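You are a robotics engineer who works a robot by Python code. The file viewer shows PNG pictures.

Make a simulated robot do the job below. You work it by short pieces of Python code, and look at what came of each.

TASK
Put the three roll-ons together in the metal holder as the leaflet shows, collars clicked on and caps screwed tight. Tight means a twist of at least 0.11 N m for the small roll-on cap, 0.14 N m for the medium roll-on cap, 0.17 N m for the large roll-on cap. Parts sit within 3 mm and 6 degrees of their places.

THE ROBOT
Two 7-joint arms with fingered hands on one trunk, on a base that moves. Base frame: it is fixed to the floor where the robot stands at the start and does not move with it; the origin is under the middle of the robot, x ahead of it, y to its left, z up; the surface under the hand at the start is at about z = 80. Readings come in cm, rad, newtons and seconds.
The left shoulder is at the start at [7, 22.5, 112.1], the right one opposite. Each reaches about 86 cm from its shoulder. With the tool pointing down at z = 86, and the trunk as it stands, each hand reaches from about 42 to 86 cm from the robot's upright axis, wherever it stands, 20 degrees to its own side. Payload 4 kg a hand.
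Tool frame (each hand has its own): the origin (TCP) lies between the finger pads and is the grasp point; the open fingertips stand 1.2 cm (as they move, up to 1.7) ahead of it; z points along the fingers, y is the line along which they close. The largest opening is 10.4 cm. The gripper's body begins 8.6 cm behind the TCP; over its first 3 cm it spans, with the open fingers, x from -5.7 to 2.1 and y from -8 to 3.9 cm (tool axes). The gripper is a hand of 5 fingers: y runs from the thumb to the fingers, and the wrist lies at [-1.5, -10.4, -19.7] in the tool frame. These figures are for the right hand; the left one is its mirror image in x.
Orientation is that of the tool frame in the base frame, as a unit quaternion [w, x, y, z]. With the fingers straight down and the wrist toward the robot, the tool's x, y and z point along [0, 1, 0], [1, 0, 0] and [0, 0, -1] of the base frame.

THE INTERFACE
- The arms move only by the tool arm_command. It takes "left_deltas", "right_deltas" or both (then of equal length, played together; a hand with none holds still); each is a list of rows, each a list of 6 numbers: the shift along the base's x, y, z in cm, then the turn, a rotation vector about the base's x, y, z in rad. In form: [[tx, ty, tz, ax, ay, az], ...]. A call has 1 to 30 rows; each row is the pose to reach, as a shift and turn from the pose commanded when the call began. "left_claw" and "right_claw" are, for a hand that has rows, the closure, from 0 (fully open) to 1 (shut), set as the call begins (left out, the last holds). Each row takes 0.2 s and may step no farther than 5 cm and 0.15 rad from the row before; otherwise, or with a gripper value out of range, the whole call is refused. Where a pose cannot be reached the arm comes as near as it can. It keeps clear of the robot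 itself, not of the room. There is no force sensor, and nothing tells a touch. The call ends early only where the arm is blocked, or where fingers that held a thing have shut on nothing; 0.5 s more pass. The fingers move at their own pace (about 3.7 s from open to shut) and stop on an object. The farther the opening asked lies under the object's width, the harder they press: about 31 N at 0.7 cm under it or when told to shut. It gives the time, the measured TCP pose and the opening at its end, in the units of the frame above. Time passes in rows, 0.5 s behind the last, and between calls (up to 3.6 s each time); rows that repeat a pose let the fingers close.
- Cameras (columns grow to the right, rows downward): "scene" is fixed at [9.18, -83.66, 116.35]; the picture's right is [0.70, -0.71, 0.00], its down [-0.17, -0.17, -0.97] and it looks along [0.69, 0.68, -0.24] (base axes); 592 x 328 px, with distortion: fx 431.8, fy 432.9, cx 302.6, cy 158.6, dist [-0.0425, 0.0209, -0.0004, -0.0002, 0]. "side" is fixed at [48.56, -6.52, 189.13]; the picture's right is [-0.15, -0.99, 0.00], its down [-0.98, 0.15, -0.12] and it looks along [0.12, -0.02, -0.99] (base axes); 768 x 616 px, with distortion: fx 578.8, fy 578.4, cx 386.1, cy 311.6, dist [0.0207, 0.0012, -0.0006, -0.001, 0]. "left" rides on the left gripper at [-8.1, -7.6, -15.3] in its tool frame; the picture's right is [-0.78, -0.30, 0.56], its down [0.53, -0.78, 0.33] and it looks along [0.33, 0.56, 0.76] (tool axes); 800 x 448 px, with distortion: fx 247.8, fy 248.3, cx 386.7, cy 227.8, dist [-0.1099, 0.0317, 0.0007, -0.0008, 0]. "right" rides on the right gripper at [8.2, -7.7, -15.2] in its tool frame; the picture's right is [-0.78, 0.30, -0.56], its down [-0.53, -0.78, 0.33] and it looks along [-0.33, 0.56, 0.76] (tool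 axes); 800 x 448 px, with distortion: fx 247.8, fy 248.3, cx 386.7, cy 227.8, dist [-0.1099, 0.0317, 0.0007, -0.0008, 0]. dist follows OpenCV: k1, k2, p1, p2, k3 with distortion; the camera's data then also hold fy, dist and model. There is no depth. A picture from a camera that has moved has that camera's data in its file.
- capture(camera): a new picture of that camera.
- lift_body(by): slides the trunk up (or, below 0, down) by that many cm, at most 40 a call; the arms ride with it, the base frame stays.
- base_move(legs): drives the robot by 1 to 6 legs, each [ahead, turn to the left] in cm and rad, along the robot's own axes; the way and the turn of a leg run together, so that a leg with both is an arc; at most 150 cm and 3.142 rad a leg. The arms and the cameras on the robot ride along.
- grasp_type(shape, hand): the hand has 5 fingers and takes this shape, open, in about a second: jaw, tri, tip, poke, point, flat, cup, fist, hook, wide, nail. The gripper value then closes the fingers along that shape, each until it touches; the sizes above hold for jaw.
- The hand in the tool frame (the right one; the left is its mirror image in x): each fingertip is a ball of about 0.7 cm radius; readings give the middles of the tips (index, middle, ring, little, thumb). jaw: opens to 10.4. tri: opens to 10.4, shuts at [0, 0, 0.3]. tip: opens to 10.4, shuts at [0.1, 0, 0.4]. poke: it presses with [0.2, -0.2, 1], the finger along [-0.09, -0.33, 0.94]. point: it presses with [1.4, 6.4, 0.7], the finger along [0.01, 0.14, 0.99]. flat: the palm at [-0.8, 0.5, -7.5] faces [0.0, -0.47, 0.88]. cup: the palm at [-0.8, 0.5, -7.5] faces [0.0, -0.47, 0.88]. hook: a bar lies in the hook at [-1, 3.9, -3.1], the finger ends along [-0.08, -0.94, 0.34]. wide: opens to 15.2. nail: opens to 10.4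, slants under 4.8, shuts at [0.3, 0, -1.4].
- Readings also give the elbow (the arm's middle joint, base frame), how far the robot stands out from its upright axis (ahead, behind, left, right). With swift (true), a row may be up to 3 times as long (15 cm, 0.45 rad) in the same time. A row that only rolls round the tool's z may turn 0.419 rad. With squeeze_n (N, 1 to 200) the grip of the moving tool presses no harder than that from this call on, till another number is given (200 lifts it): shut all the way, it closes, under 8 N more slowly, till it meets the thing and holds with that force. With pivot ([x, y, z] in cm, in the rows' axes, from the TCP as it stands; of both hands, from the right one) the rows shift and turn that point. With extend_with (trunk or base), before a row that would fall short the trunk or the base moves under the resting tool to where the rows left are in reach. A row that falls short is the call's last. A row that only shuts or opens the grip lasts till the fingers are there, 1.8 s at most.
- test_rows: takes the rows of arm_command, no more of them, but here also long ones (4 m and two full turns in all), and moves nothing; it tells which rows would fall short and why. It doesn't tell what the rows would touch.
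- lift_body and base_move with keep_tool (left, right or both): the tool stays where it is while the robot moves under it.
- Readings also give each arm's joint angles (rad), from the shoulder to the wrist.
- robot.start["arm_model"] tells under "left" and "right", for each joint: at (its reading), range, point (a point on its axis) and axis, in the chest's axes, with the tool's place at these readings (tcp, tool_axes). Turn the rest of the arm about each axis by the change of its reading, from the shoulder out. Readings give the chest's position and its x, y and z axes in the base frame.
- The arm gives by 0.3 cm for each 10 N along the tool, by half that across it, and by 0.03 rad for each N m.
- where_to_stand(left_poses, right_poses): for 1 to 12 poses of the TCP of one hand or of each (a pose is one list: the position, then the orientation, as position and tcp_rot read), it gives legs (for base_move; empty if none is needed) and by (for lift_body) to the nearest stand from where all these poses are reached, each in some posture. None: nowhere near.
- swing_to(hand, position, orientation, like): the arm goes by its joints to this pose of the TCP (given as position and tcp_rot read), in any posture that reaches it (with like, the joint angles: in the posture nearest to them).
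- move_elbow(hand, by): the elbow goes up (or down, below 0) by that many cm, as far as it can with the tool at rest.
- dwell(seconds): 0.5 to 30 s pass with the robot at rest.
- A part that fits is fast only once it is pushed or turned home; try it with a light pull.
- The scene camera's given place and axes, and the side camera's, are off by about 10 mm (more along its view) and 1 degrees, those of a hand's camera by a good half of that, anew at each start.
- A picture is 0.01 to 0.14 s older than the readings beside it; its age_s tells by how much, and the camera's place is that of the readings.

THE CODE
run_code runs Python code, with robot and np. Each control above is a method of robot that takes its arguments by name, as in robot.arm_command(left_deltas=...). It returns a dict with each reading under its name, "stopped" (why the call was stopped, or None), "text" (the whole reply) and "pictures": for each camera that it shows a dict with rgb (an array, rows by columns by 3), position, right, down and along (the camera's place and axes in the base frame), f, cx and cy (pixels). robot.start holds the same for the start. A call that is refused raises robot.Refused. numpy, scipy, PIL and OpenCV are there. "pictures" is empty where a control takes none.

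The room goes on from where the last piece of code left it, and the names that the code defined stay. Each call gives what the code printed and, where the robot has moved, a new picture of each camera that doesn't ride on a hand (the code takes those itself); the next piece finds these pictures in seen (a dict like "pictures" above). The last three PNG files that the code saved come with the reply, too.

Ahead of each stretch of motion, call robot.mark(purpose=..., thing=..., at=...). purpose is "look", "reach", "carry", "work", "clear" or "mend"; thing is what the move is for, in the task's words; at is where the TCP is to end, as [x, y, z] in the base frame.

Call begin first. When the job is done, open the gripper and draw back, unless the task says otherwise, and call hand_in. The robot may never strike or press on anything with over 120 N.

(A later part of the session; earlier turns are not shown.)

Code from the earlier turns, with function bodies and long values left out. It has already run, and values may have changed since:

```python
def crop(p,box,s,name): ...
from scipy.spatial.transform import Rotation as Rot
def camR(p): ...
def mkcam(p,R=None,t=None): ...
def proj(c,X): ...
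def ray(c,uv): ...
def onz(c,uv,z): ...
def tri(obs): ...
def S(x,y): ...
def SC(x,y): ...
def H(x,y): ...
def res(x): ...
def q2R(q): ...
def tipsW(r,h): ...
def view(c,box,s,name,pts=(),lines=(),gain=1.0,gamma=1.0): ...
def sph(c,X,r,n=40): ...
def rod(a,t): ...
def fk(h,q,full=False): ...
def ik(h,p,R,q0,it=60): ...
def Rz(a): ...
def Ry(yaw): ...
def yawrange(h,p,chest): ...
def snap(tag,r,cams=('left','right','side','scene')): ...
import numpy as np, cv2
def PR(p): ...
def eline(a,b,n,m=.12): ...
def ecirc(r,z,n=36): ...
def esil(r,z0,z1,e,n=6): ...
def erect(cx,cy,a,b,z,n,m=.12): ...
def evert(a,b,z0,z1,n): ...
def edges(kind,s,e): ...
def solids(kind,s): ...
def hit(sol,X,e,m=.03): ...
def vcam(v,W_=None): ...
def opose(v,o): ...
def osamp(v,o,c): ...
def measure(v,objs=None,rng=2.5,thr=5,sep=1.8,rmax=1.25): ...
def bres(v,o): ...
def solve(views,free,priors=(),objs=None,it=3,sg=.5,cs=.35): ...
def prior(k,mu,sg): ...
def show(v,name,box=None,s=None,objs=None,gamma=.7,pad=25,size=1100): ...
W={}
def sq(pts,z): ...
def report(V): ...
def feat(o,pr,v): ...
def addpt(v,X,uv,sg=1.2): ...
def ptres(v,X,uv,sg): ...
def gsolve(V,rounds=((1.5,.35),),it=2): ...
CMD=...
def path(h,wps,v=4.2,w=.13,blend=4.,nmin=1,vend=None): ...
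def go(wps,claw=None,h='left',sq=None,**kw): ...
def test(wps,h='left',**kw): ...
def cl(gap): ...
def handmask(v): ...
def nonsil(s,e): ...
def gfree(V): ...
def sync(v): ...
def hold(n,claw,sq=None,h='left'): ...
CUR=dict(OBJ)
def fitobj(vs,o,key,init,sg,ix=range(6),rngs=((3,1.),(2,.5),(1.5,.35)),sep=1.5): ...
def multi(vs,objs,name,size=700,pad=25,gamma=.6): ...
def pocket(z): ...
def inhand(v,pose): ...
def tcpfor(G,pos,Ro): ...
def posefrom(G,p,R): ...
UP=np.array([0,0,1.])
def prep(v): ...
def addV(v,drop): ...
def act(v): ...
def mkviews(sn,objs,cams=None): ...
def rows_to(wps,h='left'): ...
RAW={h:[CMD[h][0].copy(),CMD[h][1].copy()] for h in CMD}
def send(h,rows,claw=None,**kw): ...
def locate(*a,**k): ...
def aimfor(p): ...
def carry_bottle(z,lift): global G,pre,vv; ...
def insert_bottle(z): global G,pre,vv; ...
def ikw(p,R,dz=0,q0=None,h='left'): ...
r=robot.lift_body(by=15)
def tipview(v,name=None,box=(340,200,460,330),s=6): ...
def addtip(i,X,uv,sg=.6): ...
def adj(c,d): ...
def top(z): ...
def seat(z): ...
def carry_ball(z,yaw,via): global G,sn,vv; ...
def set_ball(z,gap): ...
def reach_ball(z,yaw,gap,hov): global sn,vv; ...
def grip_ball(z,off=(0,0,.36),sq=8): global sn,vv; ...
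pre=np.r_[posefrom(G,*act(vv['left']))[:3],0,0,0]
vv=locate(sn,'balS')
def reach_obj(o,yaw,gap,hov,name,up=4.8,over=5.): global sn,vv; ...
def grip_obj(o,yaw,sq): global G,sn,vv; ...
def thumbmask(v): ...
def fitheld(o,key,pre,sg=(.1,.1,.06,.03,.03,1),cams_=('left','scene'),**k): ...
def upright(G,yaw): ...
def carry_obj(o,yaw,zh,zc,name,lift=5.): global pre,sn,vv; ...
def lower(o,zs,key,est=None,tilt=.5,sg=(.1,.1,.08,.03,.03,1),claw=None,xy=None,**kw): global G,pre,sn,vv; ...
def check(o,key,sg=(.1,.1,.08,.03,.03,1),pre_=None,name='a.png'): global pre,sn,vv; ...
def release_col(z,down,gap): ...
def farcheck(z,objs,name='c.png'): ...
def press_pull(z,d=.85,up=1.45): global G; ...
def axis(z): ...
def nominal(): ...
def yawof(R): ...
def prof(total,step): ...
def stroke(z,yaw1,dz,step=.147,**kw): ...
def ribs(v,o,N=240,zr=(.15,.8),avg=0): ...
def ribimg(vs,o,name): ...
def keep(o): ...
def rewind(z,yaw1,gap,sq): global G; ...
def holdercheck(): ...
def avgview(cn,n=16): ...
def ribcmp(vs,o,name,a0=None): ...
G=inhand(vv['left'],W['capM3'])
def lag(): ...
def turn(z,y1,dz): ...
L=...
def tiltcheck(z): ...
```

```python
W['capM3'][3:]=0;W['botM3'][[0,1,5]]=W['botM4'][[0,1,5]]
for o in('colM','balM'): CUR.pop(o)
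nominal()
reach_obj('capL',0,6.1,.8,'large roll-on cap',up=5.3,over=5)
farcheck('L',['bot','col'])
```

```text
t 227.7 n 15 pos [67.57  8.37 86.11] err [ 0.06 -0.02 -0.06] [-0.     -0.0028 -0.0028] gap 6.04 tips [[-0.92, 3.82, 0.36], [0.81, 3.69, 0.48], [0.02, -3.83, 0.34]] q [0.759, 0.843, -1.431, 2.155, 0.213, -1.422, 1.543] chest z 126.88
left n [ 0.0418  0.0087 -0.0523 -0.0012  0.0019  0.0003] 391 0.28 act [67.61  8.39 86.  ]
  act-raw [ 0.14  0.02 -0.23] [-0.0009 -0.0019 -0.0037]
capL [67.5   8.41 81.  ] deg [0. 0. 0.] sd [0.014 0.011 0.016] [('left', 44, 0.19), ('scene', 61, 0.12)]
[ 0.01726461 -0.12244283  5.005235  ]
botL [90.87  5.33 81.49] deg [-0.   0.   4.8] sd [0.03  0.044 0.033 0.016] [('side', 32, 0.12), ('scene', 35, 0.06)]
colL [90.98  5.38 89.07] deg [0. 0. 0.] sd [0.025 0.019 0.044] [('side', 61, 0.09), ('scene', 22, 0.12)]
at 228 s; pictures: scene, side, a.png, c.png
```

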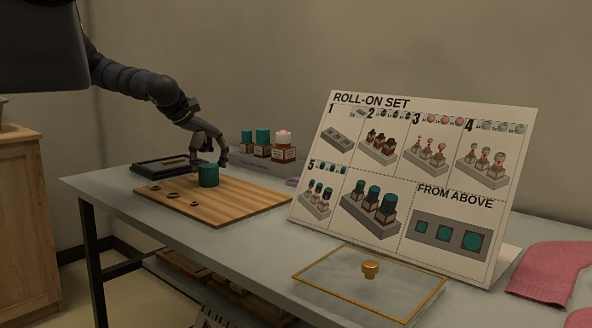

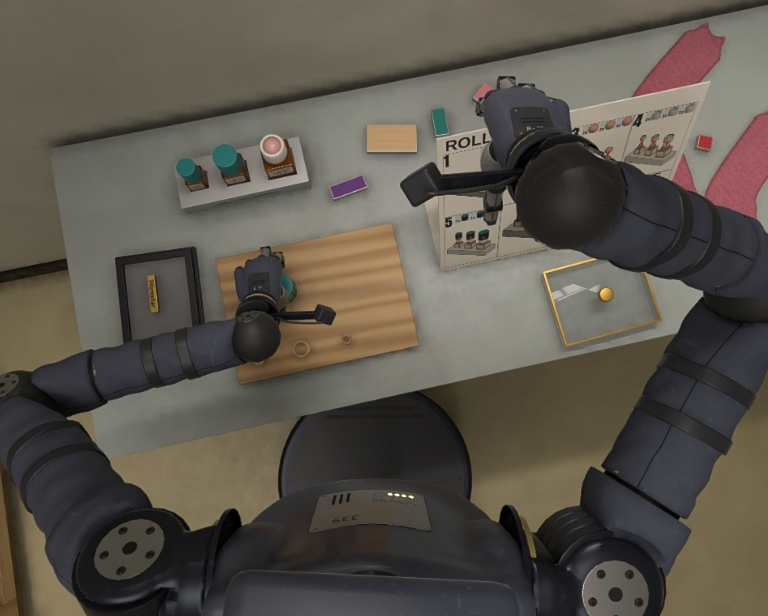

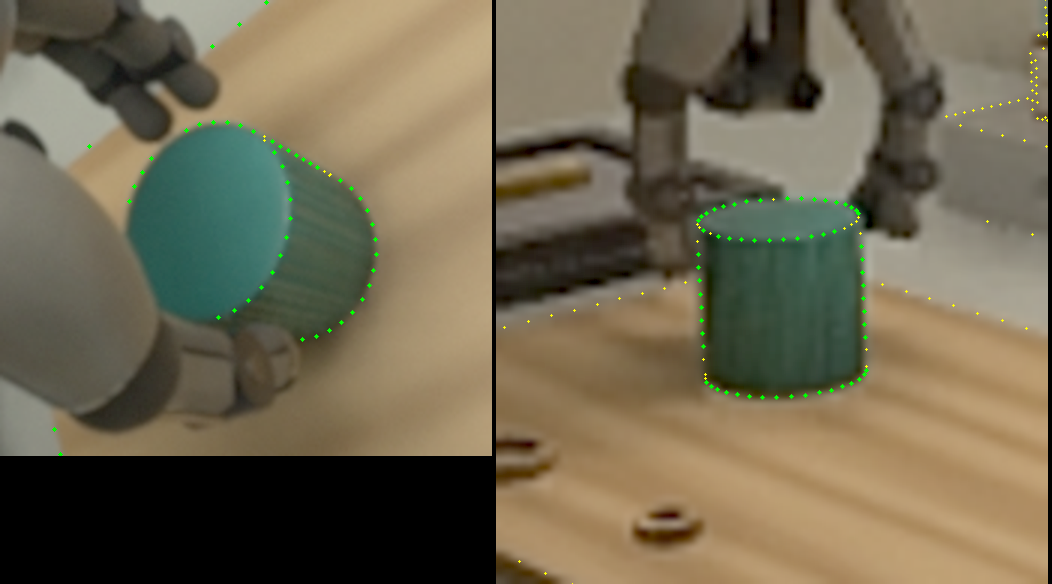

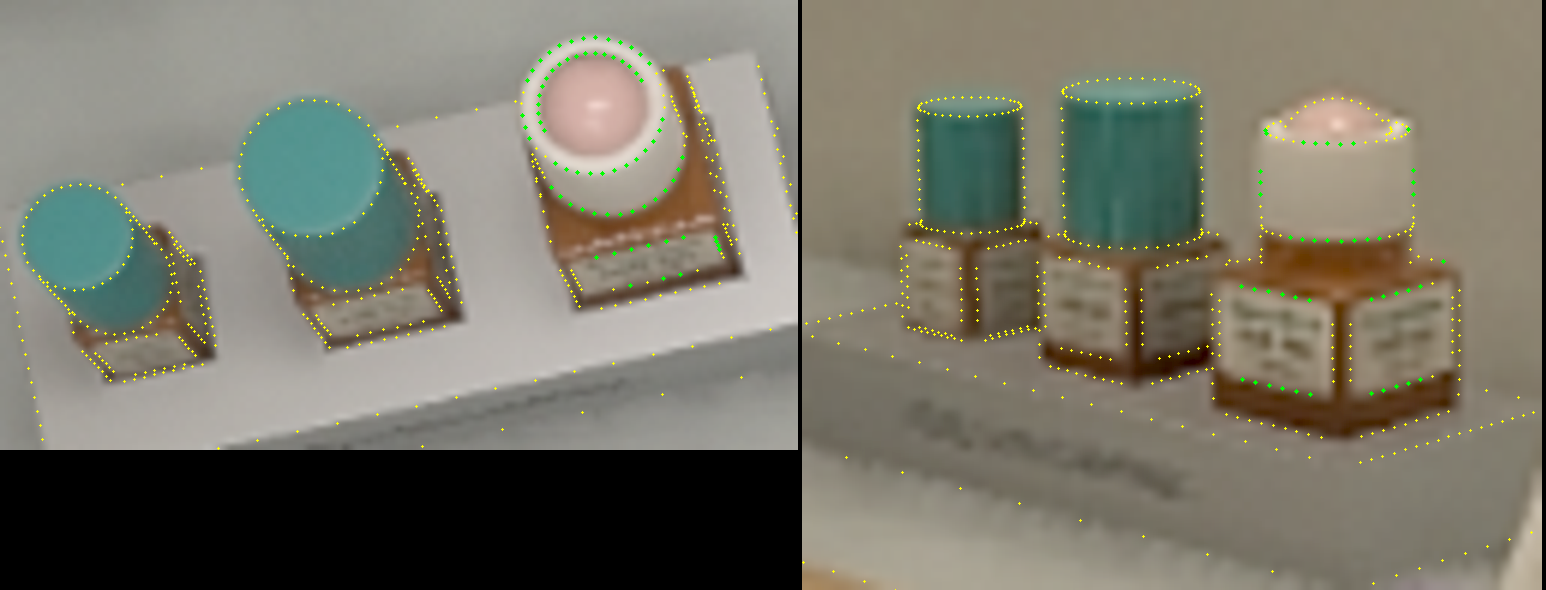

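```python
grip_obj('capL',0,12)
assert np.abs(G[0][:2]).max()<.35 and 4<r['left_finger_gap']<4.9
G=inhand(vv['left'],np.r_[W['capL1'][:3]+2.0*(PR(W['capL1'])[:,2]-UP),0,0,0])
a=axis('L')
test([(CMD['left'][0]+6*UP,None),(np.r_[a-[6,0],99],Ry(68)),(np.r_[a,99],None),(np.r_[a,93],None)])
test([(CMD['left'][0]+6*UP,None),(np.r_[a,99],Ry(68)),(np.r_[a,93],None),(np.r_[a,92.5],Ry(-78))],w=.3,v=8)
```

```text
t 228.5 n 3 pos [67.43  8.42 85.48] err [-0.07  0.01  0.12] [ 0.     -0.0028 -0.0028] gap 6.04 tips [[-0.92, 3.82, 0.36], [0.81, 3.69, 0.48], [0.02, -3.83, 0.34]] q [0.745, 0.843, -1.436, 2.147, 0.195, -1.412, 1.548] chest z 126.88
t 230.0 n 1 pos [67.44  8.41 85.51] err [-0.06  0.    0.15] [ 0.     -0.0028 -0.0028] gap 4.31 tips [[-0.86, 2.84, 0.39], [0.76, 2.93, 0.41], [-0.01, -2.99, 0.34]] q [0.745, 0.843, -1.436, 2.147, 0.195, -1.412, 1.548] chest z 126.88
left n [ 0.0342 -0.011  -0.0403 -0.0009  0.0016  0.0002] 394 0.29 act [67.42  8.46 85.43]
  act-raw [ 0.06  0.08 -0.16] [-0.0012 -0.0033 -0.0059]
capL [67.47  8.41 80.99] deg [0.1 0.1 0. ] sd [0.031 0.019 0.029 0.005 0.007] [('left', 32, 0.12)]
[-0.05459297  0.04470077  4.43976326]
every row is in reach
left fingertips at the last pose, as now bent (base frame): [[92.7, 7.7, 92.8], [91.1, 8.4, 92.8], [88.2, 5.7, 99.2], [87.2, 6.1, 99.9], [89.7, 2.6, 92.9]]
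every row is in reach
left fingertips at the last pose, as now bent (base frame): [[90.5, 2.4, 92.3], [92.2, 2.7, 92.3], [93.1, 6.6, 98.7], [94.2, 6.8, 99.4], [90.2, 8.3, 92.4]]
at 230 s; pictures: scene, side, b.png
```

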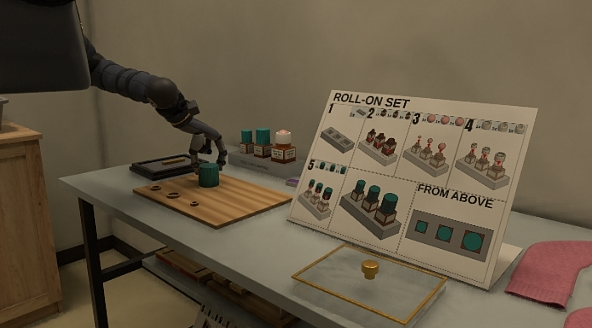

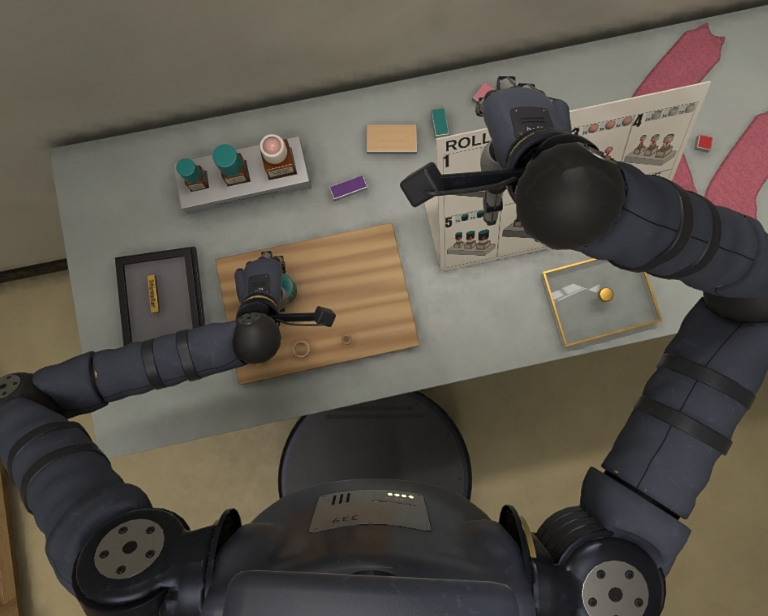

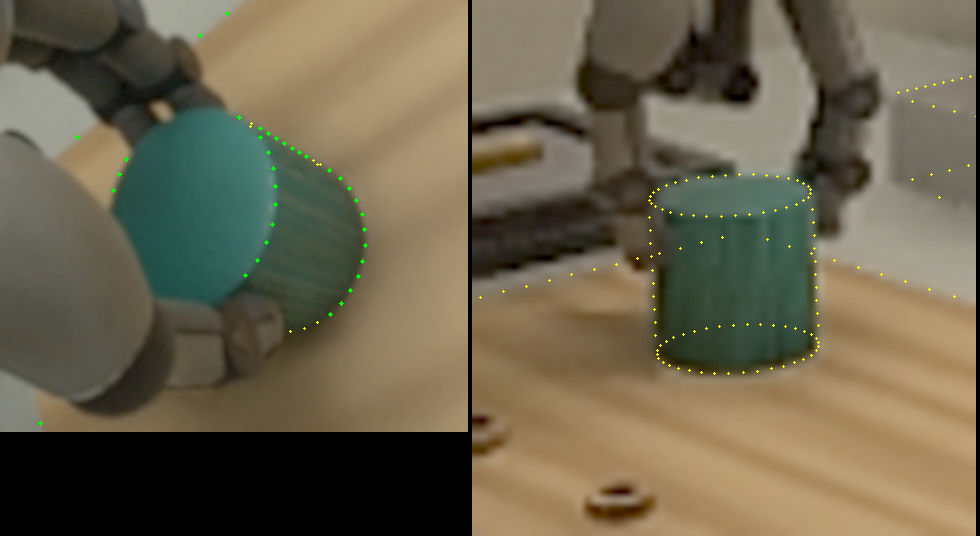

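```python
carry_obj('capL',68,W['colL3'][2]+2.75+.6,W['colL3'][2]+2.75+2.6,'large roll-on cap',lift=4)
```

```text
t 233.5 n 15 pos [90.85  5.19 96.93] err [ 0.   -0.14  0.07] [ 0.0059  0.0056 -0.0026] gap 4.26 tips [[-0.86, 2.84, 0.39], [0.89, 2.91, 0.42], [0.07, -2.95, 0.29]] q [1.323, 0.188, -1.435, 0.944, 0.75, -1.815, 2.028] chest z 127.07
left n [ 0.0153  0.0713  0.0168  0.0001 -0.0004 -0.0003] 128 0.18 act [90.78  5.29 96.88]
  act-raw [-0.03  0.06 -0.05] [ 0.0022  0.0043 -0.0038]
capL [90.75  5.34 92.44] deg [ 0.6  0.4 68. ] sd [0.023 0.022 0.032 0.01  0.008] [('left', 31, 0.21), ('scene', 46, 0.12)]
  inhand [0.02 0.02 4.44] pred [90.84  5.34 92.44] [0.2 0.3]
axis [90.92476491  5.3544401 ]
at 234 s; pictures: scene, side, a.png
```

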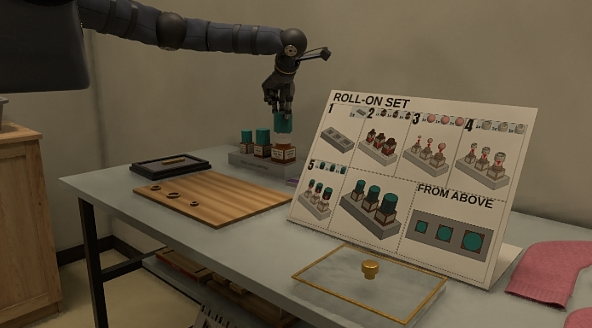

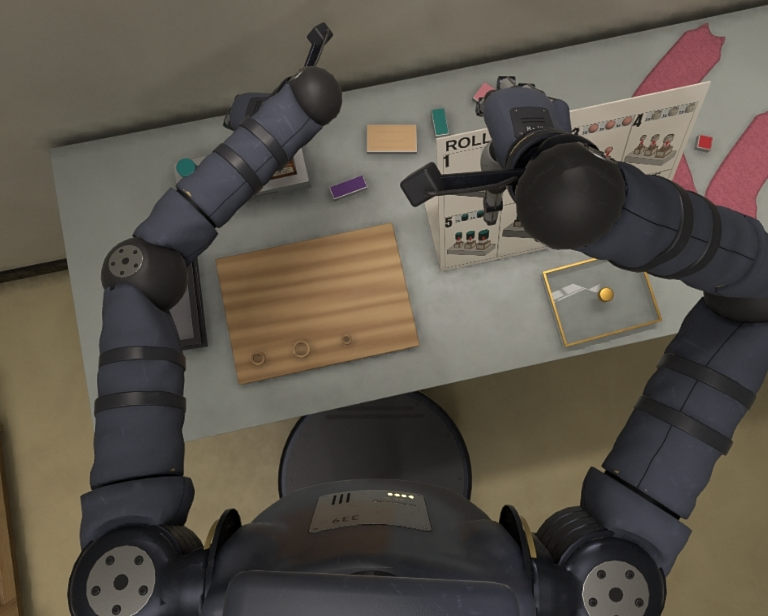

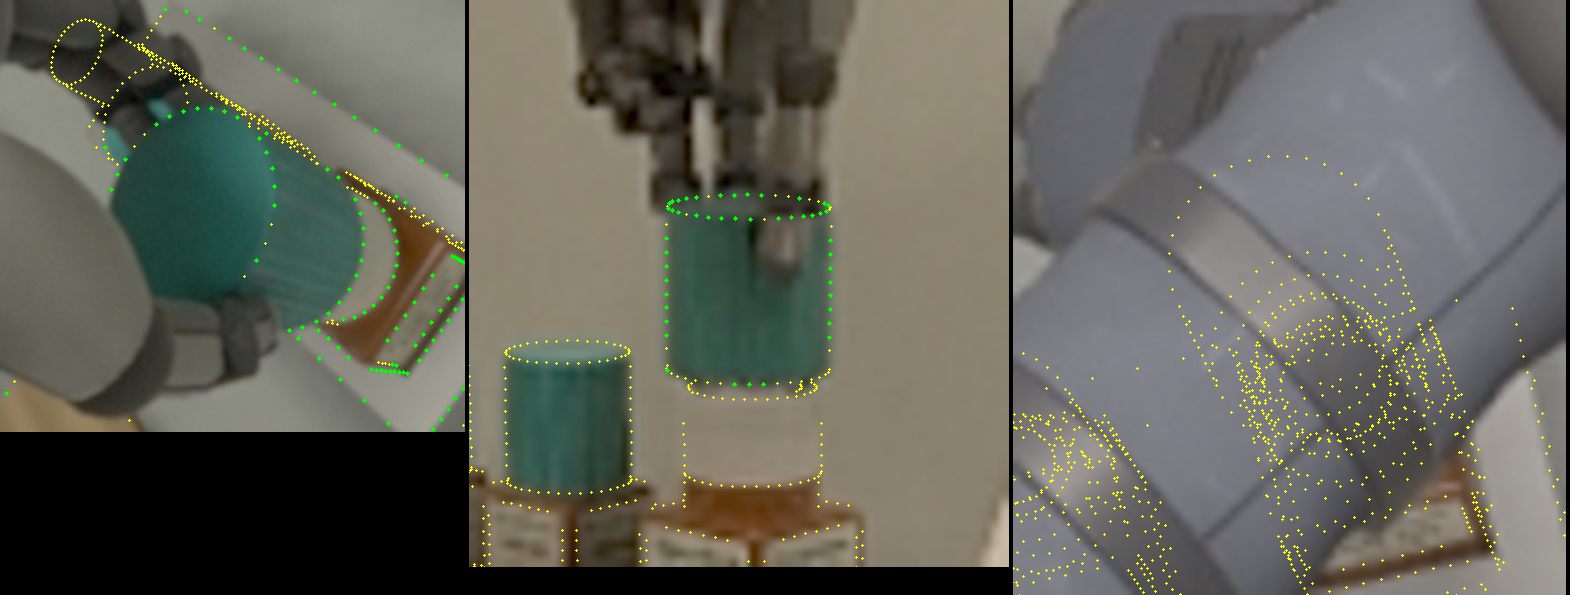

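```python
print(CMD, RAW if 'RAW' in globals() else None)
print(CUR)
print(W['capL2'], axis('L'))
print(r['text'])
```

```text
{'left': [array([90.84801674,  5.32678366, 96.85840839]), array([[-0.92718372,  0.37460602,  0.00081878],
       [ 0.37460678,  0.92718303,  0.00117454],
       [-0.00031917,  0.00139573, -0.99999898]])], 'right': [array([ 69.05, -21.7 , 128.96]), array([[ 0.14800984,  0.98898473, -0.00151452],
       [ 0.98898473, -0.14801184, -0.00130473],
       [-0.00151452, -0.00130473, -0.999998  ]])]} {'left': [array([90.80907129,  5.23495816, 96.92440765]), array([[-0.92776472,  0.37316566,  0.00012089],
       [ 0.3731643 ,  0.92776034,  0.00302669],
       [ 0.0010173 ,  0.00285317, -0.99999541]])], 'right': [array([ 69.05, -21.7 , 128.96]), array([[ 0.14800984,  0.98898473, -0.00151452],
       [ 0.98898473, -0.14801184, -0.00130473],
       [-0.00151452, -0.00130473, -0.999998  ]])]}
{'boa': 'boa0', 'hol': 'hol0', 'botS': 'botS3', 'botM': 'botM3', 'botL': 'botL3', 'balL': 'balL3', 'colL': 'colL3', 'capS': 'capS3', 'capM': 'capM3', 'capL': 'capL2'}
[90.75330358  5.34336516 92.43631378  0.00985924  0.00732325  1.18674782] [90.92476491  5.3544401 ]
time: 233.5
left_position: [90.85, 5.19, 96.93]
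left_tcp_rot: [-0.003, 0.192, 0.981, 0.003]
left_finger_gap: 4.26
left_shape: tri
left_fingertips: [[-0.86, 2.84, 0.39], [0.89, 2.91, 0.42], [2.49, -0.41, -6.58], [3.72, -0.65, -7.11], [0.07, -2.95, 0.29]]
left_joint angles: [1.323, 0.188, -1.435, 0.944, 0.75, -1.815, 2.028]
left_elbow: [64.43, 18.82, 119.38]
right_position: [69.02, -21.72, 128.98]
right_tcp_rot: [-0.001, 0.757, 0.653, 0.0]
right_finger_gap: 10.38
right_shape: jaw
right_fingertips: [[0.57, 5.79, 0.25], [-1.15, 5.95, 0.34], [-2.8, 5.91, 0.02], [-4.3, 5.64, -1.8], [0.07, -5.9, 0.2]]
right_joint angles: [1.649, 0.579, -0.918, 1.946, 1.215, -2.009, 1.131]
right_elbow: [51.56, -45.64, 130.49]
left joints allow a turn about the tool's z of: [2.967, -0.349]
trunk travel left (down, up): [-76.6, 17.4]
robot x, y, heading: [22.37, -1.92, -0.151]
stands out: [70.0, 27.0, 34.0, 46.9]
chest position: [22.37, -1.8, 127.07]
chest axes: [[0.989, -0.1482, -0.0002], [0.1482, 0.989, 0.0001], [0.0002, -0.0001, 1.0]]
at 234 s; pictures: none, as the robot has not moved
```

```python
robot.mark(purpose='carry',thing='large roll-on cap',at=[90.95,5.3,92.7])
e=W['capL2'].copy(); e[:2]=(e[:2]+pre[:2])/2
print(e,pre)
lower('capL',[92.2,91.9,91.5,90.9,90.1,89.4,88.85,88.5,88.25],'capL3',est=e)
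print(r['left_position'],CMD['left'][0],r['left_finger_gap'])
```

```text
[90.79435019  5.33996572 92.43631378  0.00985924  0.00732325  1.18674782] [90.8353968   5.33656627 92.43890523  0.00409482  0.0049973   1.18674782]
t 235.7 n 9 pos [90.89  5.4  92.92] err [0.01 0.06 0.23] [-0.0022 -0.0074  0.0021] gap 4.3 tips [[-0.86, 2.84, 0.39], [0.94, 2.82, 0.41], [0.03, -3.0, 0.37]] q [1.258, 0.168, -1.438, 0.885, 0.709, -1.733, 2.046] chest z 127.19
left n [ 0.0737 -0.0596 -0.0472  0.0001 -0.0003 -0.0002] 91 0.19 act [90.86  5.35 92.85]
  act-raw [-0.05  0.07  0.11] [ 0.0001 -0.003  -0.003 ]
capL [90.93  5.36 88.4 ] deg [ 0.  -0.6 68. ] sd [0.027 0.031 0.036 0.01  0.008] [('left', 30, 0.31), ('scene', 50, 0.17)]
  inhand [-0.02  0.04  4.45] pred [90.93  5.36 88.41] [-0.1 -0.4]
botL [90.9   5.3  81.48] deg [-0.1 -0.   4.3] sd [0.032 0.028 0.032 0.004 0.004 0.009] [('left', 36, 0.19), ('scene', 37, 0.1)]
axis [90.92  5.35] base over bottle 6.92 neck 8.52
[90.89, 5.4, 92.92] [90.88382026  5.33637485 92.69252402] 4.3
at 236 s; pictures: scene, side, a.png
```

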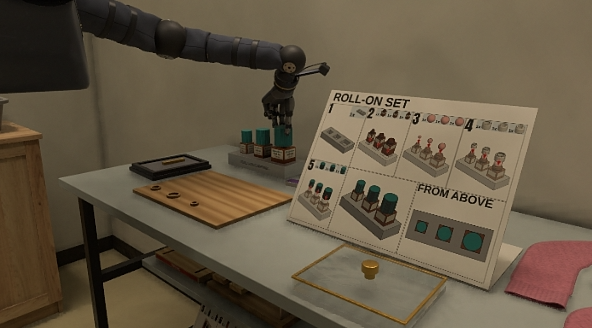

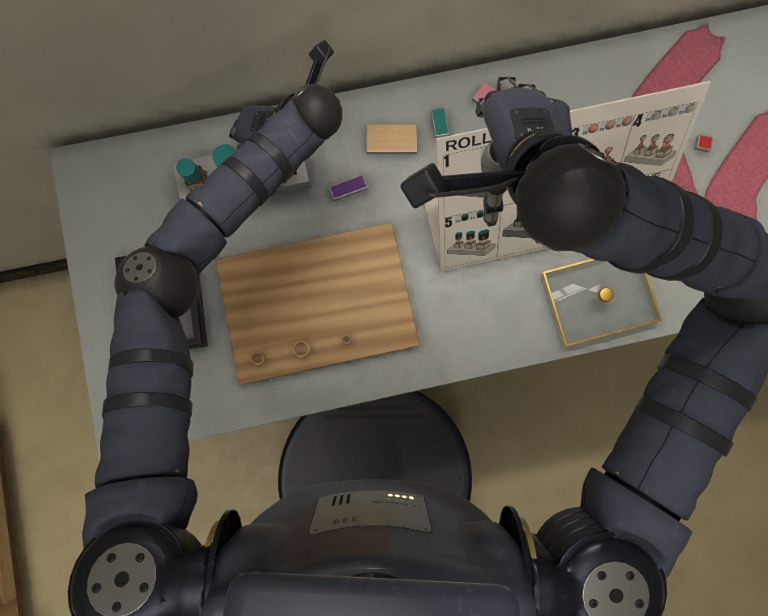

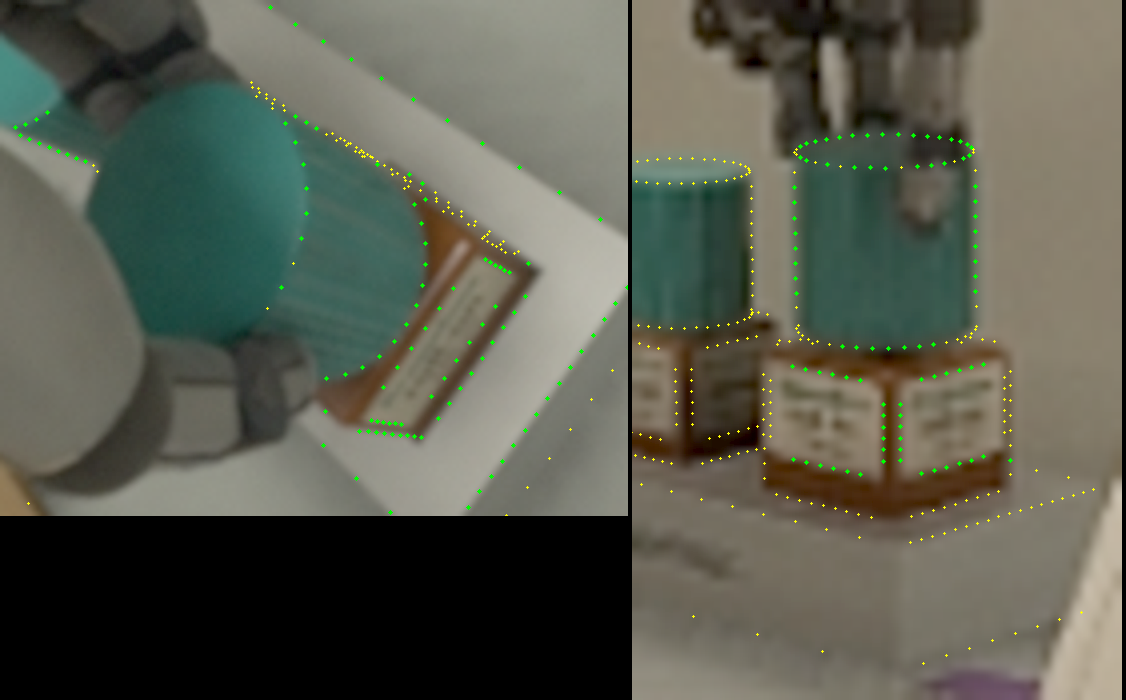

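```python
robot.mark(purpose='work',thing='large roll-on cap',at=[90.9,5.4,92.6])
G=inhand(vv['left'],W['capL3'])
L=turn('L',-77,-.06)
```

```text
g [-0.01  0.02  0.  ] centre [90.95  5.35] pocket [90.92  5.36] tilt [-0.005 -0.003  0.   ]
t 239.9 n 20 pos [90.88  5.26 92.87] err [-0.05 -0.12  0.31] [-0.0029  0.0004  0.0037] gap 4.33 tips [[-0.86, 2.84, 0.39], [0.87, 2.82, 0.4], [0.0, -3.15, 0.36]] q [1.236, 0.504, -1.361, 0.89, 1.864, -1.023, -1.014] chest z 127.01
left n [ 0.0497  0.0608 -0.1146 -0.0001 -0.0003 -0.0003] 160 0.13 act [90.97  5.32 92.7 ]
  act-raw [ 0.06 -0.    0.02] [-0.0015 -0.0024  0.0007]
capL [90.88  5.34 88.32] deg [ -0.    0.1 -76.7] sd [0.021 0.026 0.025 0.006 0.004] [('left', 43, 0.1), ('scene', 52, 0.14)]
  inhand [-0.05 -0.04  4.38] pred [90.94  5.27 88.25] [-0.4  0.2]
botL [90.86  5.38 81.49] deg [0.1 0.2 3.5] sd [0.027 0.03  0.031 0.004 0.004 0.006] [('left', 51, 0.28), ('scene', 37, 0.06)]
axis [90.92  5.35] base over bottle 6.83 neck 8.52
hol [90.39 12.76 83.66] deg [0.  0.  4.2] sd [0.016 0.025 0.003] [('side', 63, 0.07)]
   was [90.38 12.75] 4.2
LAG 0.0037
at 240 s; pictures: scene, side, a.png
```

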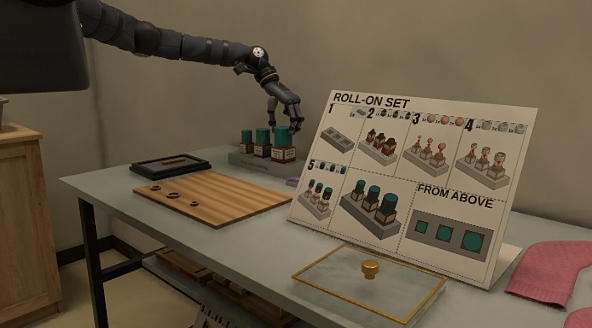

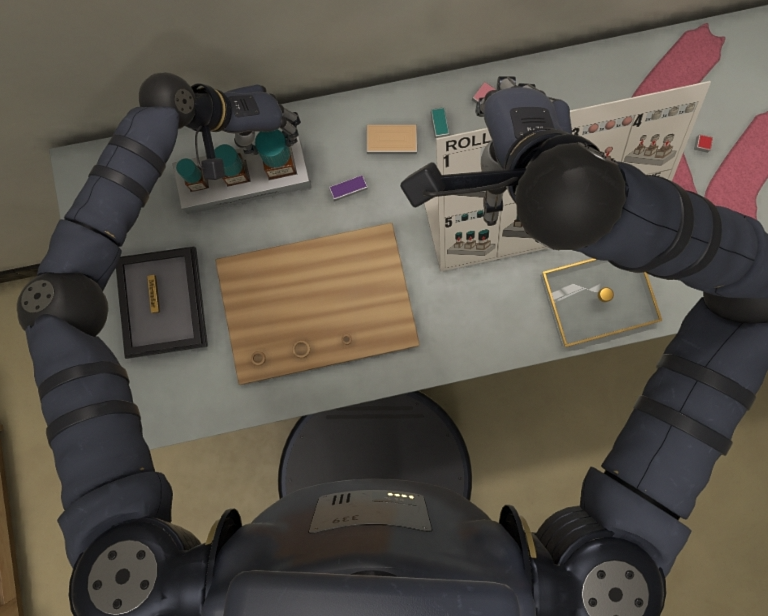

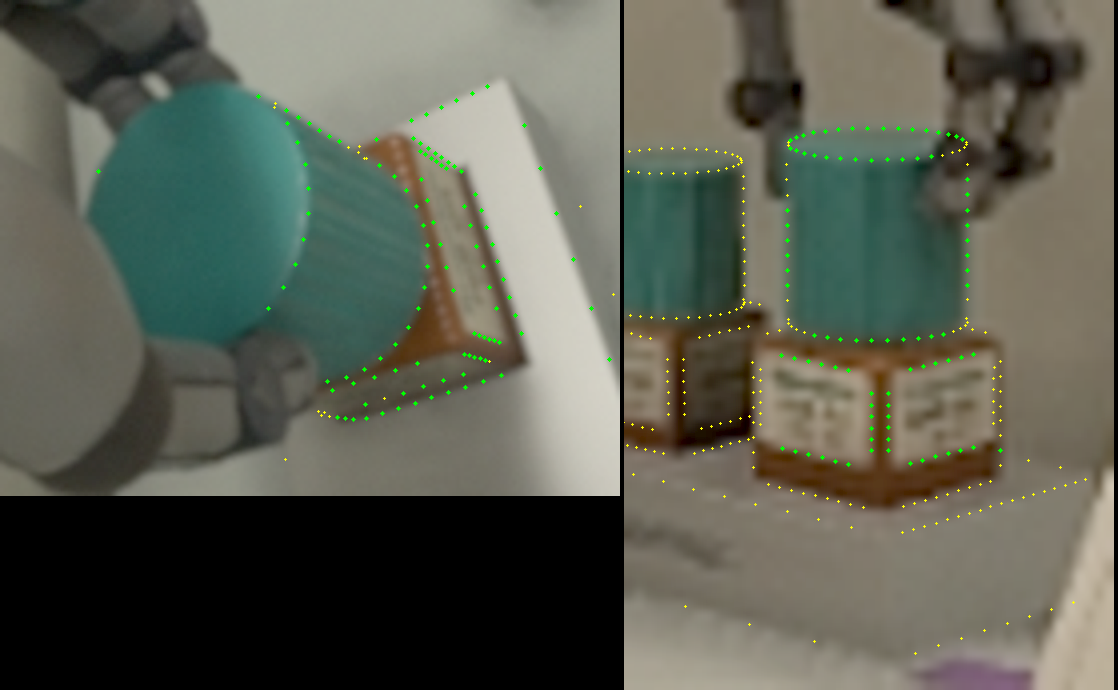

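```python
rewind('L',68,5.8,12); print('lag after regrip',lag())
L=turn('L',-75,-.17)
```

```text
t 241.4 n 1 pos [90.91  5.32 92.63] err [-0.02 -0.06  0.07] [-0.0009  0.0007  0.0017] gap 5.8 tips [[-0.9, 3.65, 0.4], [0.77, 3.61, 0.37], [0.1, -3.73, 0.32]] q [1.236, 0.504, -1.361, 0.888, 1.862, -1.023, -1.011] chest z 127.0
t 244.1 n 11 pos [90.74  5.43 92.72] err [-0.1   0.02  0.04] [-0.0023 -0.0016 -0.0002] gap 5.82 tips [[-0.9, 3.65, 0.4], [0.77, 3.61, 0.37], [0.1, -3.73, 0.32]] q [1.262, 0.166, -1.45, 0.878, 0.721, -1.731, 2.046] chest z 127.17
t 246.1 n 1 pos [90.77  5.42 92.72] err [-0.07  0.01  0.04] [-0.002   0.0004 -0.0026] gap 4.19 tips [[-0.91, 2.87, 0.35], [0.86, 2.84, 0.42], [0.03, -3.04, 0.28]] q [1.262, 0.164, -1.45, 0.878, 0.721, -1.731, 2.042] chest z 127.17
left n [ 0.1087 -0.0328 -0.0379  0.     -0.0006  0.    ] 87 0.14 act [90.84  5.41 92.63]
  act-raw [ 0.02  0.06 -0.17] [-0.0016 -0.003  -0.0049]
capL [90.93  5.32 88.34] deg [ -0.1  -0.  -76.7] sd [0.03  0.027 0.034 0.009 0.008] [('left', 30, 0.21), ('scene', 54, 0.2)]
  inhand [-0.11 -0.04  4.3 ] pred [90.88  5.34 88.32] [-0.   0.1]
botL [90.93  5.31 81.5 ] deg [-0.1  0.   2.9] sd [0.028 0.027 0.031 0.004 0.004 0.007] [('left', 41, 0.18), ('scene', 37, 0.07)]
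axis [90.92  5.35] base over bottle 6.83 neck 8.52
lag after regrip -0.0025785887661903682
g [-0.1  -0.03  0.  ] centre [90.92  5.34] pocket [90.92  5.36] tilt [-0.     0.006 -0.   ]
t 250.2 n 19 pos [91.02  5.27 92.61] err [-0.01 -0.08  0.1 ] [-0.0014  0.003   0.0011] gap 4.2 tips [[-0.91, 2.87, 0.35], [0.86, 2.84, 0.42], [0.03, -3.04, 0.28]] q [1.237, 0.517, -1.379, 0.92, 1.847, -0.984, -0.963] chest z 126.94
left n [-0.038   0.0737 -0.113   0.0001 -0.     -0.0001] 163 0.13 act [91.09  5.27 92.49]
  act-raw [ 0.08 -0.02 -0.14] [ 0.0006  0.001  -0.0017]
capL [90.91  5.34 88.24] deg [  0.3   0.2 140.5] sd [0.024 0.026 0.027 0.007 0.005] [('left', 41, 0.16), ('scene', 50, 0.2)]
  inhand [-0.17 -0.1   4.25] pred [90.98  5.29 88.19] [ 0.2 -0. ]
botL [90.87  5.36 81.52] deg [0.  0.2 3.5] sd [0.028 0.031 0.031 0.004 0.004 0.006] [('left', 44, 0.19), ('scene', 37, 0.09)]
axis [90.92  5.35] base over bottle 6.72 neck 8.52
hol [90.39 12.76 83.66] deg [0.  0.  4.2] sd [0.016 0.025 0.003] [('side', 64, 0.08)]
   was [90.38 12.75] 4.2
LAG 0.0011
at 250 s; pictures: scene, side, a.png
```

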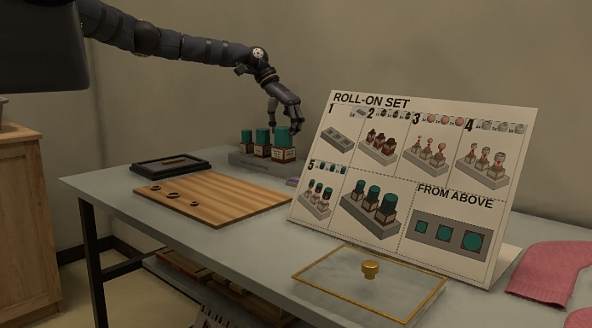

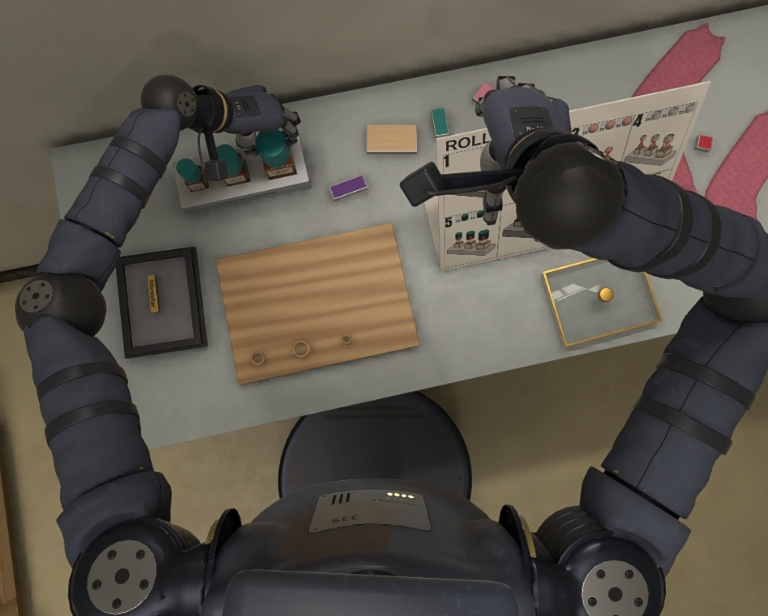

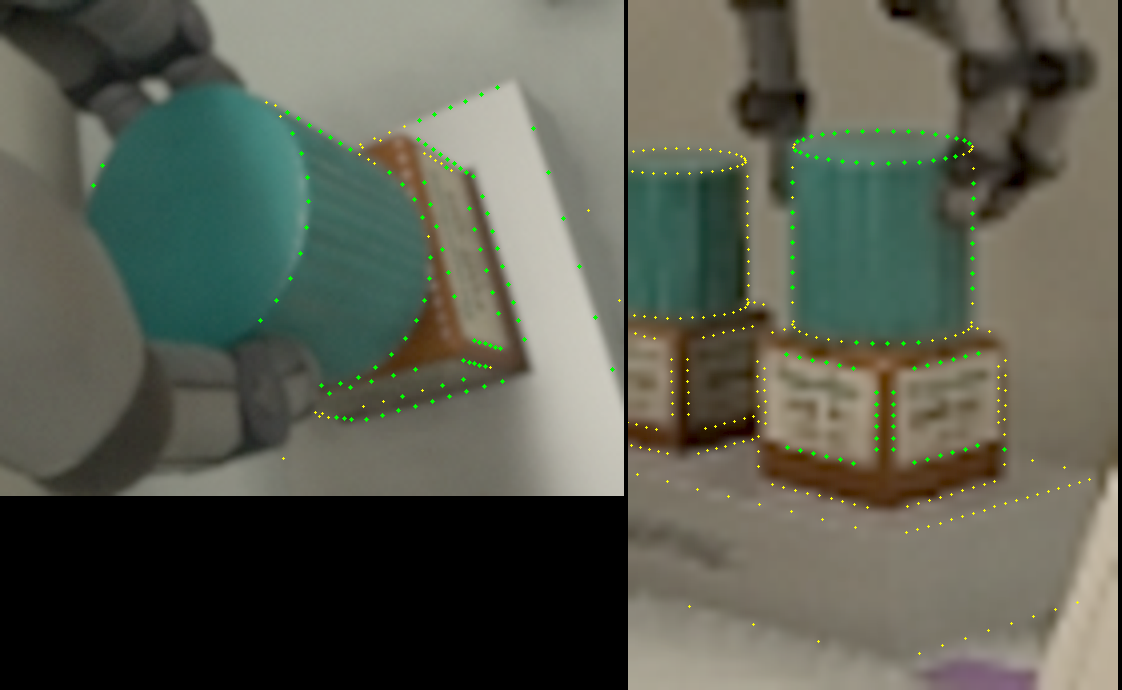

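```python
rewind('L',68,5.8,12); print('lag after regrip',lag())
L=turn('L',-75,-.17)
```

```text
t 251.9 n 1 pos [91.08  5.33 92.7 ] err [ 0.05 -0.02  0.19] [-0.0012  0.0011  0.0011] gap 5.83 tips [[-0.94, 3.49, 0.37], [0.88, 3.59, 0.38], [-0.01, -3.72, 0.31]] q [1.237, 0.518, -1.379, 0.922, 1.845, -0.984, -0.962] chest z 126.94
t 254.6 n 11 pos [90.83  5.33 92.73] err [-0.02 -0.07  0.13] [ 0.      0.     -0.0026] gap 5.86 tips [[-0.94, 3.49, 0.37], [0.88, 3.59, 0.38], [-0.01, -3.72, 0.31]] q [1.274, 0.164, -1.478, 0.874, 0.747, -1.726, 2.051] chest z 126.99
t 256.1 n 1 pos [90.84  5.33 92.7 ] err [-0.01 -0.07  0.1 ] [ 0.0004  0.002  -0.0026] gap 4.36 tips [[-0.9, 2.83, 0.38], [0.91, 2.76, 0.43], [-0.02, -3.06, 0.33]] q [1.274, 0.164, -1.478, 0.876, 0.747, -1.724, 2.051] chest z 126.99
left n [ 0.0069  0.0766 -0.0134  0.0003 -0.0004  0.0001] 87 0.17 act [90.84  5.39 92.63]
  act-raw [ 0.01  0.04 -0.09] [-0.0002 -0.0015 -0.0053]
capL [90.94  5.34 88.23] deg [  0.2  -0.1 140.5] sd [0.037 0.036 0.038 0.01  0.009] [('left', 26, 0.27), ('scene', 47, 0.27)]
  inhand [-0.11 -0.01  4.4 ] pred [90.91  5.34 88.24] [0.3 0.2]
botL [90.94  5.29 81.49] deg [-0.1  0.   3.7] sd [0.032 0.028 0.031 0.004 0.004 0.009] [('left', 37, 0.19), ('scene', 37, 0.08)]
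axis [90.92  5.35] base over bottle 6.74 neck 8.52
lag after regrip -0.0025785887661908756
g [-0.1  -0.02  0.  ] centre [90.94  5.34] pocket [90.92  5.36] tilt [ 0.     0.006 -0.   ]
t 260.4 n 19 pos [91.02  5.24 92.6 ] err [-0.   -0.12  0.17] [-0.0014  0.0031 -0.0012] gap 4.19 tips [[-1.04, 2.75, 0.41], [0.8, 2.74, 0.34], [-0.02, -3.06, 0.33]] q [1.244, 0.518, -1.4, 0.92, 1.866, -0.974, -0.97] chest z 127.09
left n [-0.0645  0.0791 -0.0605 -0.0012  0.0006  0.0014] 161 0.16 act [91.02  5.31 92.5 ]
  act-raw [ 0.02  0.01 -0.05] [-0.     -0.     -0.0023]
capL [90.87  5.32 88.09] deg [ 0.1  0.1 -2.4] sd [0.023 0.027 0.026 0.007 0.005] [('left', 40, 0.15), ('scene', 43, 0.14)]
  inhand [-0.16 -0.05  4.4 ] pred [90.92  5.29 88.09] [-0.2 -0.1]
botL [90.85  5.37 81.49] deg [0.  0.1 3.6] sd [0.027 0.032 0.031 0.005 0.004 0.006] [('left', 42, 0.16), ('scene', 37, 0.04)]
axis [90.92  5.35] base over bottle 6.6 neck 8.52
hol [90.39 12.76 83.66] deg [0.  0.  4.2] sd [0.016 0.024 0.003] [('side', 65, 0.08)]
   was [90.38 12.75] 4.2
LAG -0.0012
at 260 s; pictures: scene, side, a.png
```

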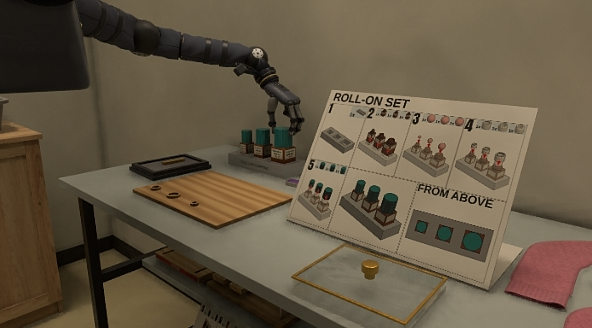

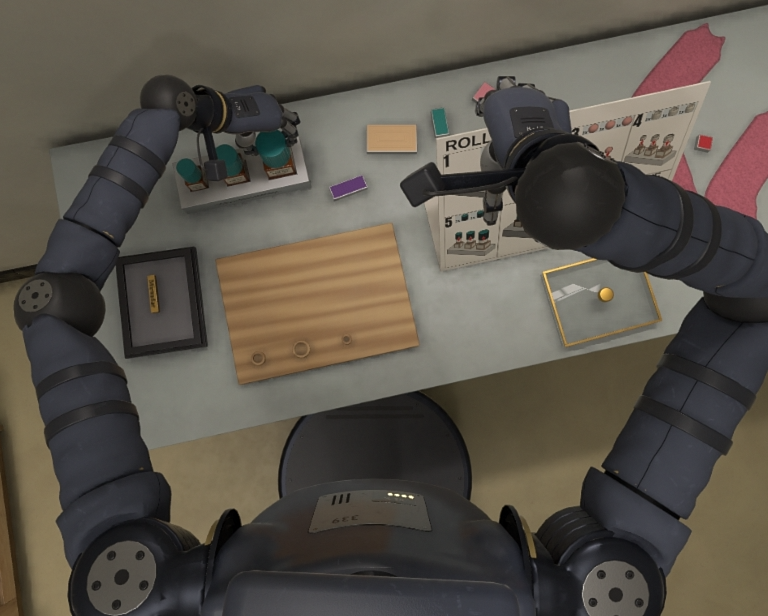

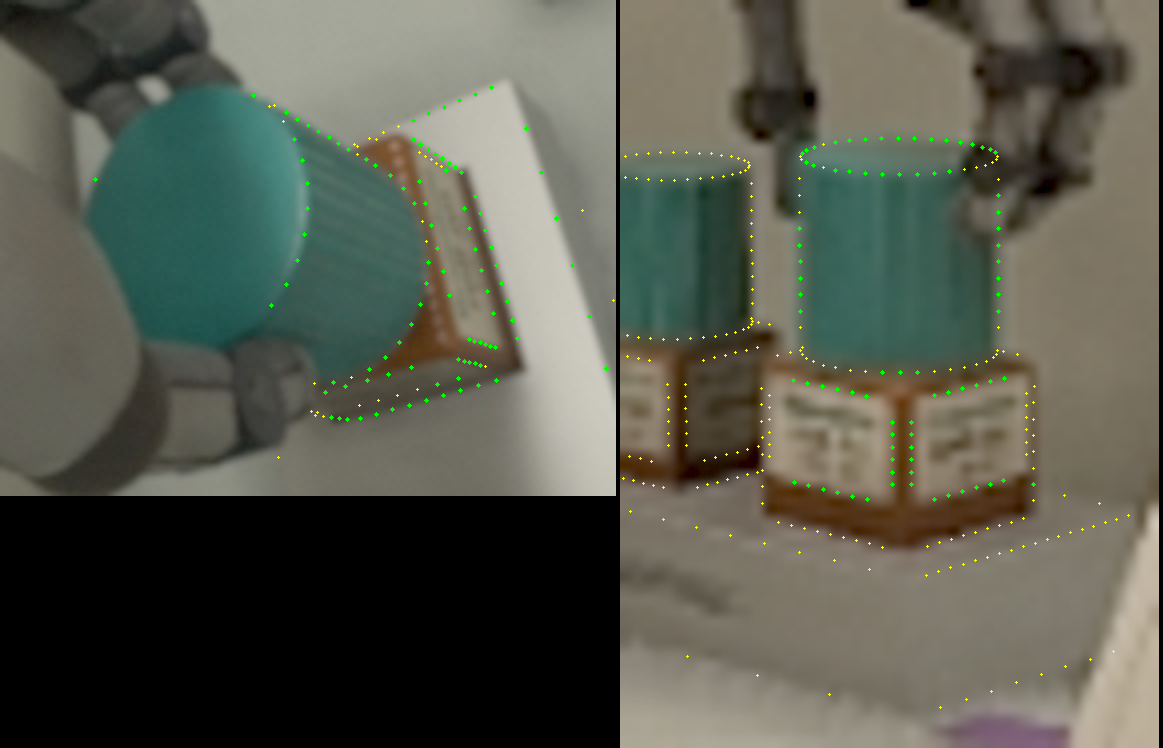

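```python
rewind('L',68,5.8,12); print('lag after regrip',lag())
L=turn('L',-40,-.10)
```

```text
t 261.9 n 1 pos [91.03  5.23 92.57] err [ 0.01 -0.13  0.14] [-0.0016  0.0051 -0.0009] gap 5.83 tips [[-0.92, 3.63, 0.45], [0.86, 3.7, 0.47], [0.08, -3.72, 0.32]] q [1.243, 0.518, -1.4, 0.918, 1.866, -0.976, -0.972] chest z 127.09
t 264.7 n 11 pos [90.84  5.34 92.59] err [ 0.01 -0.06  0.14] [-0.0035  0.0027  0.0017] gap 5.83 tips [[-0.92, 3.63, 0.45], [0.86, 3.7, 0.47], [0.08, -3.72, 0.32]] q [1.272, 0.162, -1.48, 0.871, 0.75, -1.721, 2.053] chest z 127.16
t 266.2 n 1 pos [90.89  5.33 92.59] err [ 0.06 -0.07  0.14] [-0.0012  0.0043 -0.0002] gap 4.27 tips [[-0.81, 2.95, 0.41], [0.88, 2.79, 0.46], [-0.08, -3.0, 0.31]] q [1.272, 0.161, -1.482, 0.869, 0.75, -1.719, 2.051] chest z 127.16
left n [ 0.0228 -0.0151 -0.0359  0.0001 -0.0005 -0.0003] 88 0.21 act [90.81  5.35 92.52]
  act-raw [-0.    0.01 -0.05] [-0.0019  0.0002 -0.0037]
capL [90.88  5.33 88.09] deg [ 0.  -0.2 -2.4] sd [0.035 0.033 0.041 0.01  0.009] [('left', 29, 0.21), ('scene', 44, 0.34)]
  inhand [-0.08  0.02  4.43] pred [90.87  5.32 88.09] [0.1 0.1]
botL [90.9   5.28 81.49] deg [-0.1 -0.   3.6] sd [0.029 0.027 0.031 0.004 0.004 0.007] [('left', 39, 0.17), ('scene', 37, 0.07)]
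axis [90.92  5.35] base over bottle 6.61 neck 8.52
lag after regrip -0.00023262315846394495
g [-0.06  0.01  0.  ] centre [90.89  5.38] pocket [90.92  5.36] tilt [ 0.     0.006 -0.   ]
t 270.4 n 15 pos [90.82  5.44 92.51] err [-0.13  0.03  0.16] [-0.0031  0.0009  0.0117] gap 4.26 tips [[-0.81, 2.95, 0.41], [0.88, 2.79, 0.46], [-0.2, -2.98, 0.26]] q [1.326, 0.642, -1.63, 1.286, 1.309, -0.682, 0.201] chest z 127.02
left n [ 0.0861  0.0286 -0.0767 -0.0001 -0.0003  0.0003] 243 0.19 act [90.95  5.43 92.39]
  act-raw [ 0.02  0.08 -0.08] [ 0.0007 -0.      0.0098]
capL [90.88  5.34 87.99] deg [   0.3   -0.2 -109.6] sd [0.027 0.021 0.027 0.006 0.005] [('left', 39, 0.11), ('scene', 50, 0.15)]
  inhand [-0.14  0.    4.4 ] pred [90.92  5.37 87.96] [-0.2 -0.1]
botL [90.82  5.35 81.52] deg [0.  0.1 3.3] sd [0.029 0.035 0.037 0.004 0.004 0.012] [('left', 42, 0.21), ('scene', 30, 0.1)]
axis [90.92  5.35] base over bottle 6.48 neck 8.52
hol [90.38 12.76 83.66] deg [0.  0.  4.2] sd [0.017 0.029 0.003] [('side', 51, 0.06)]
   was [90.38 12.75] 4.2
LAG 0.0117
at 270 s; pictures: scene, side, a.png
```

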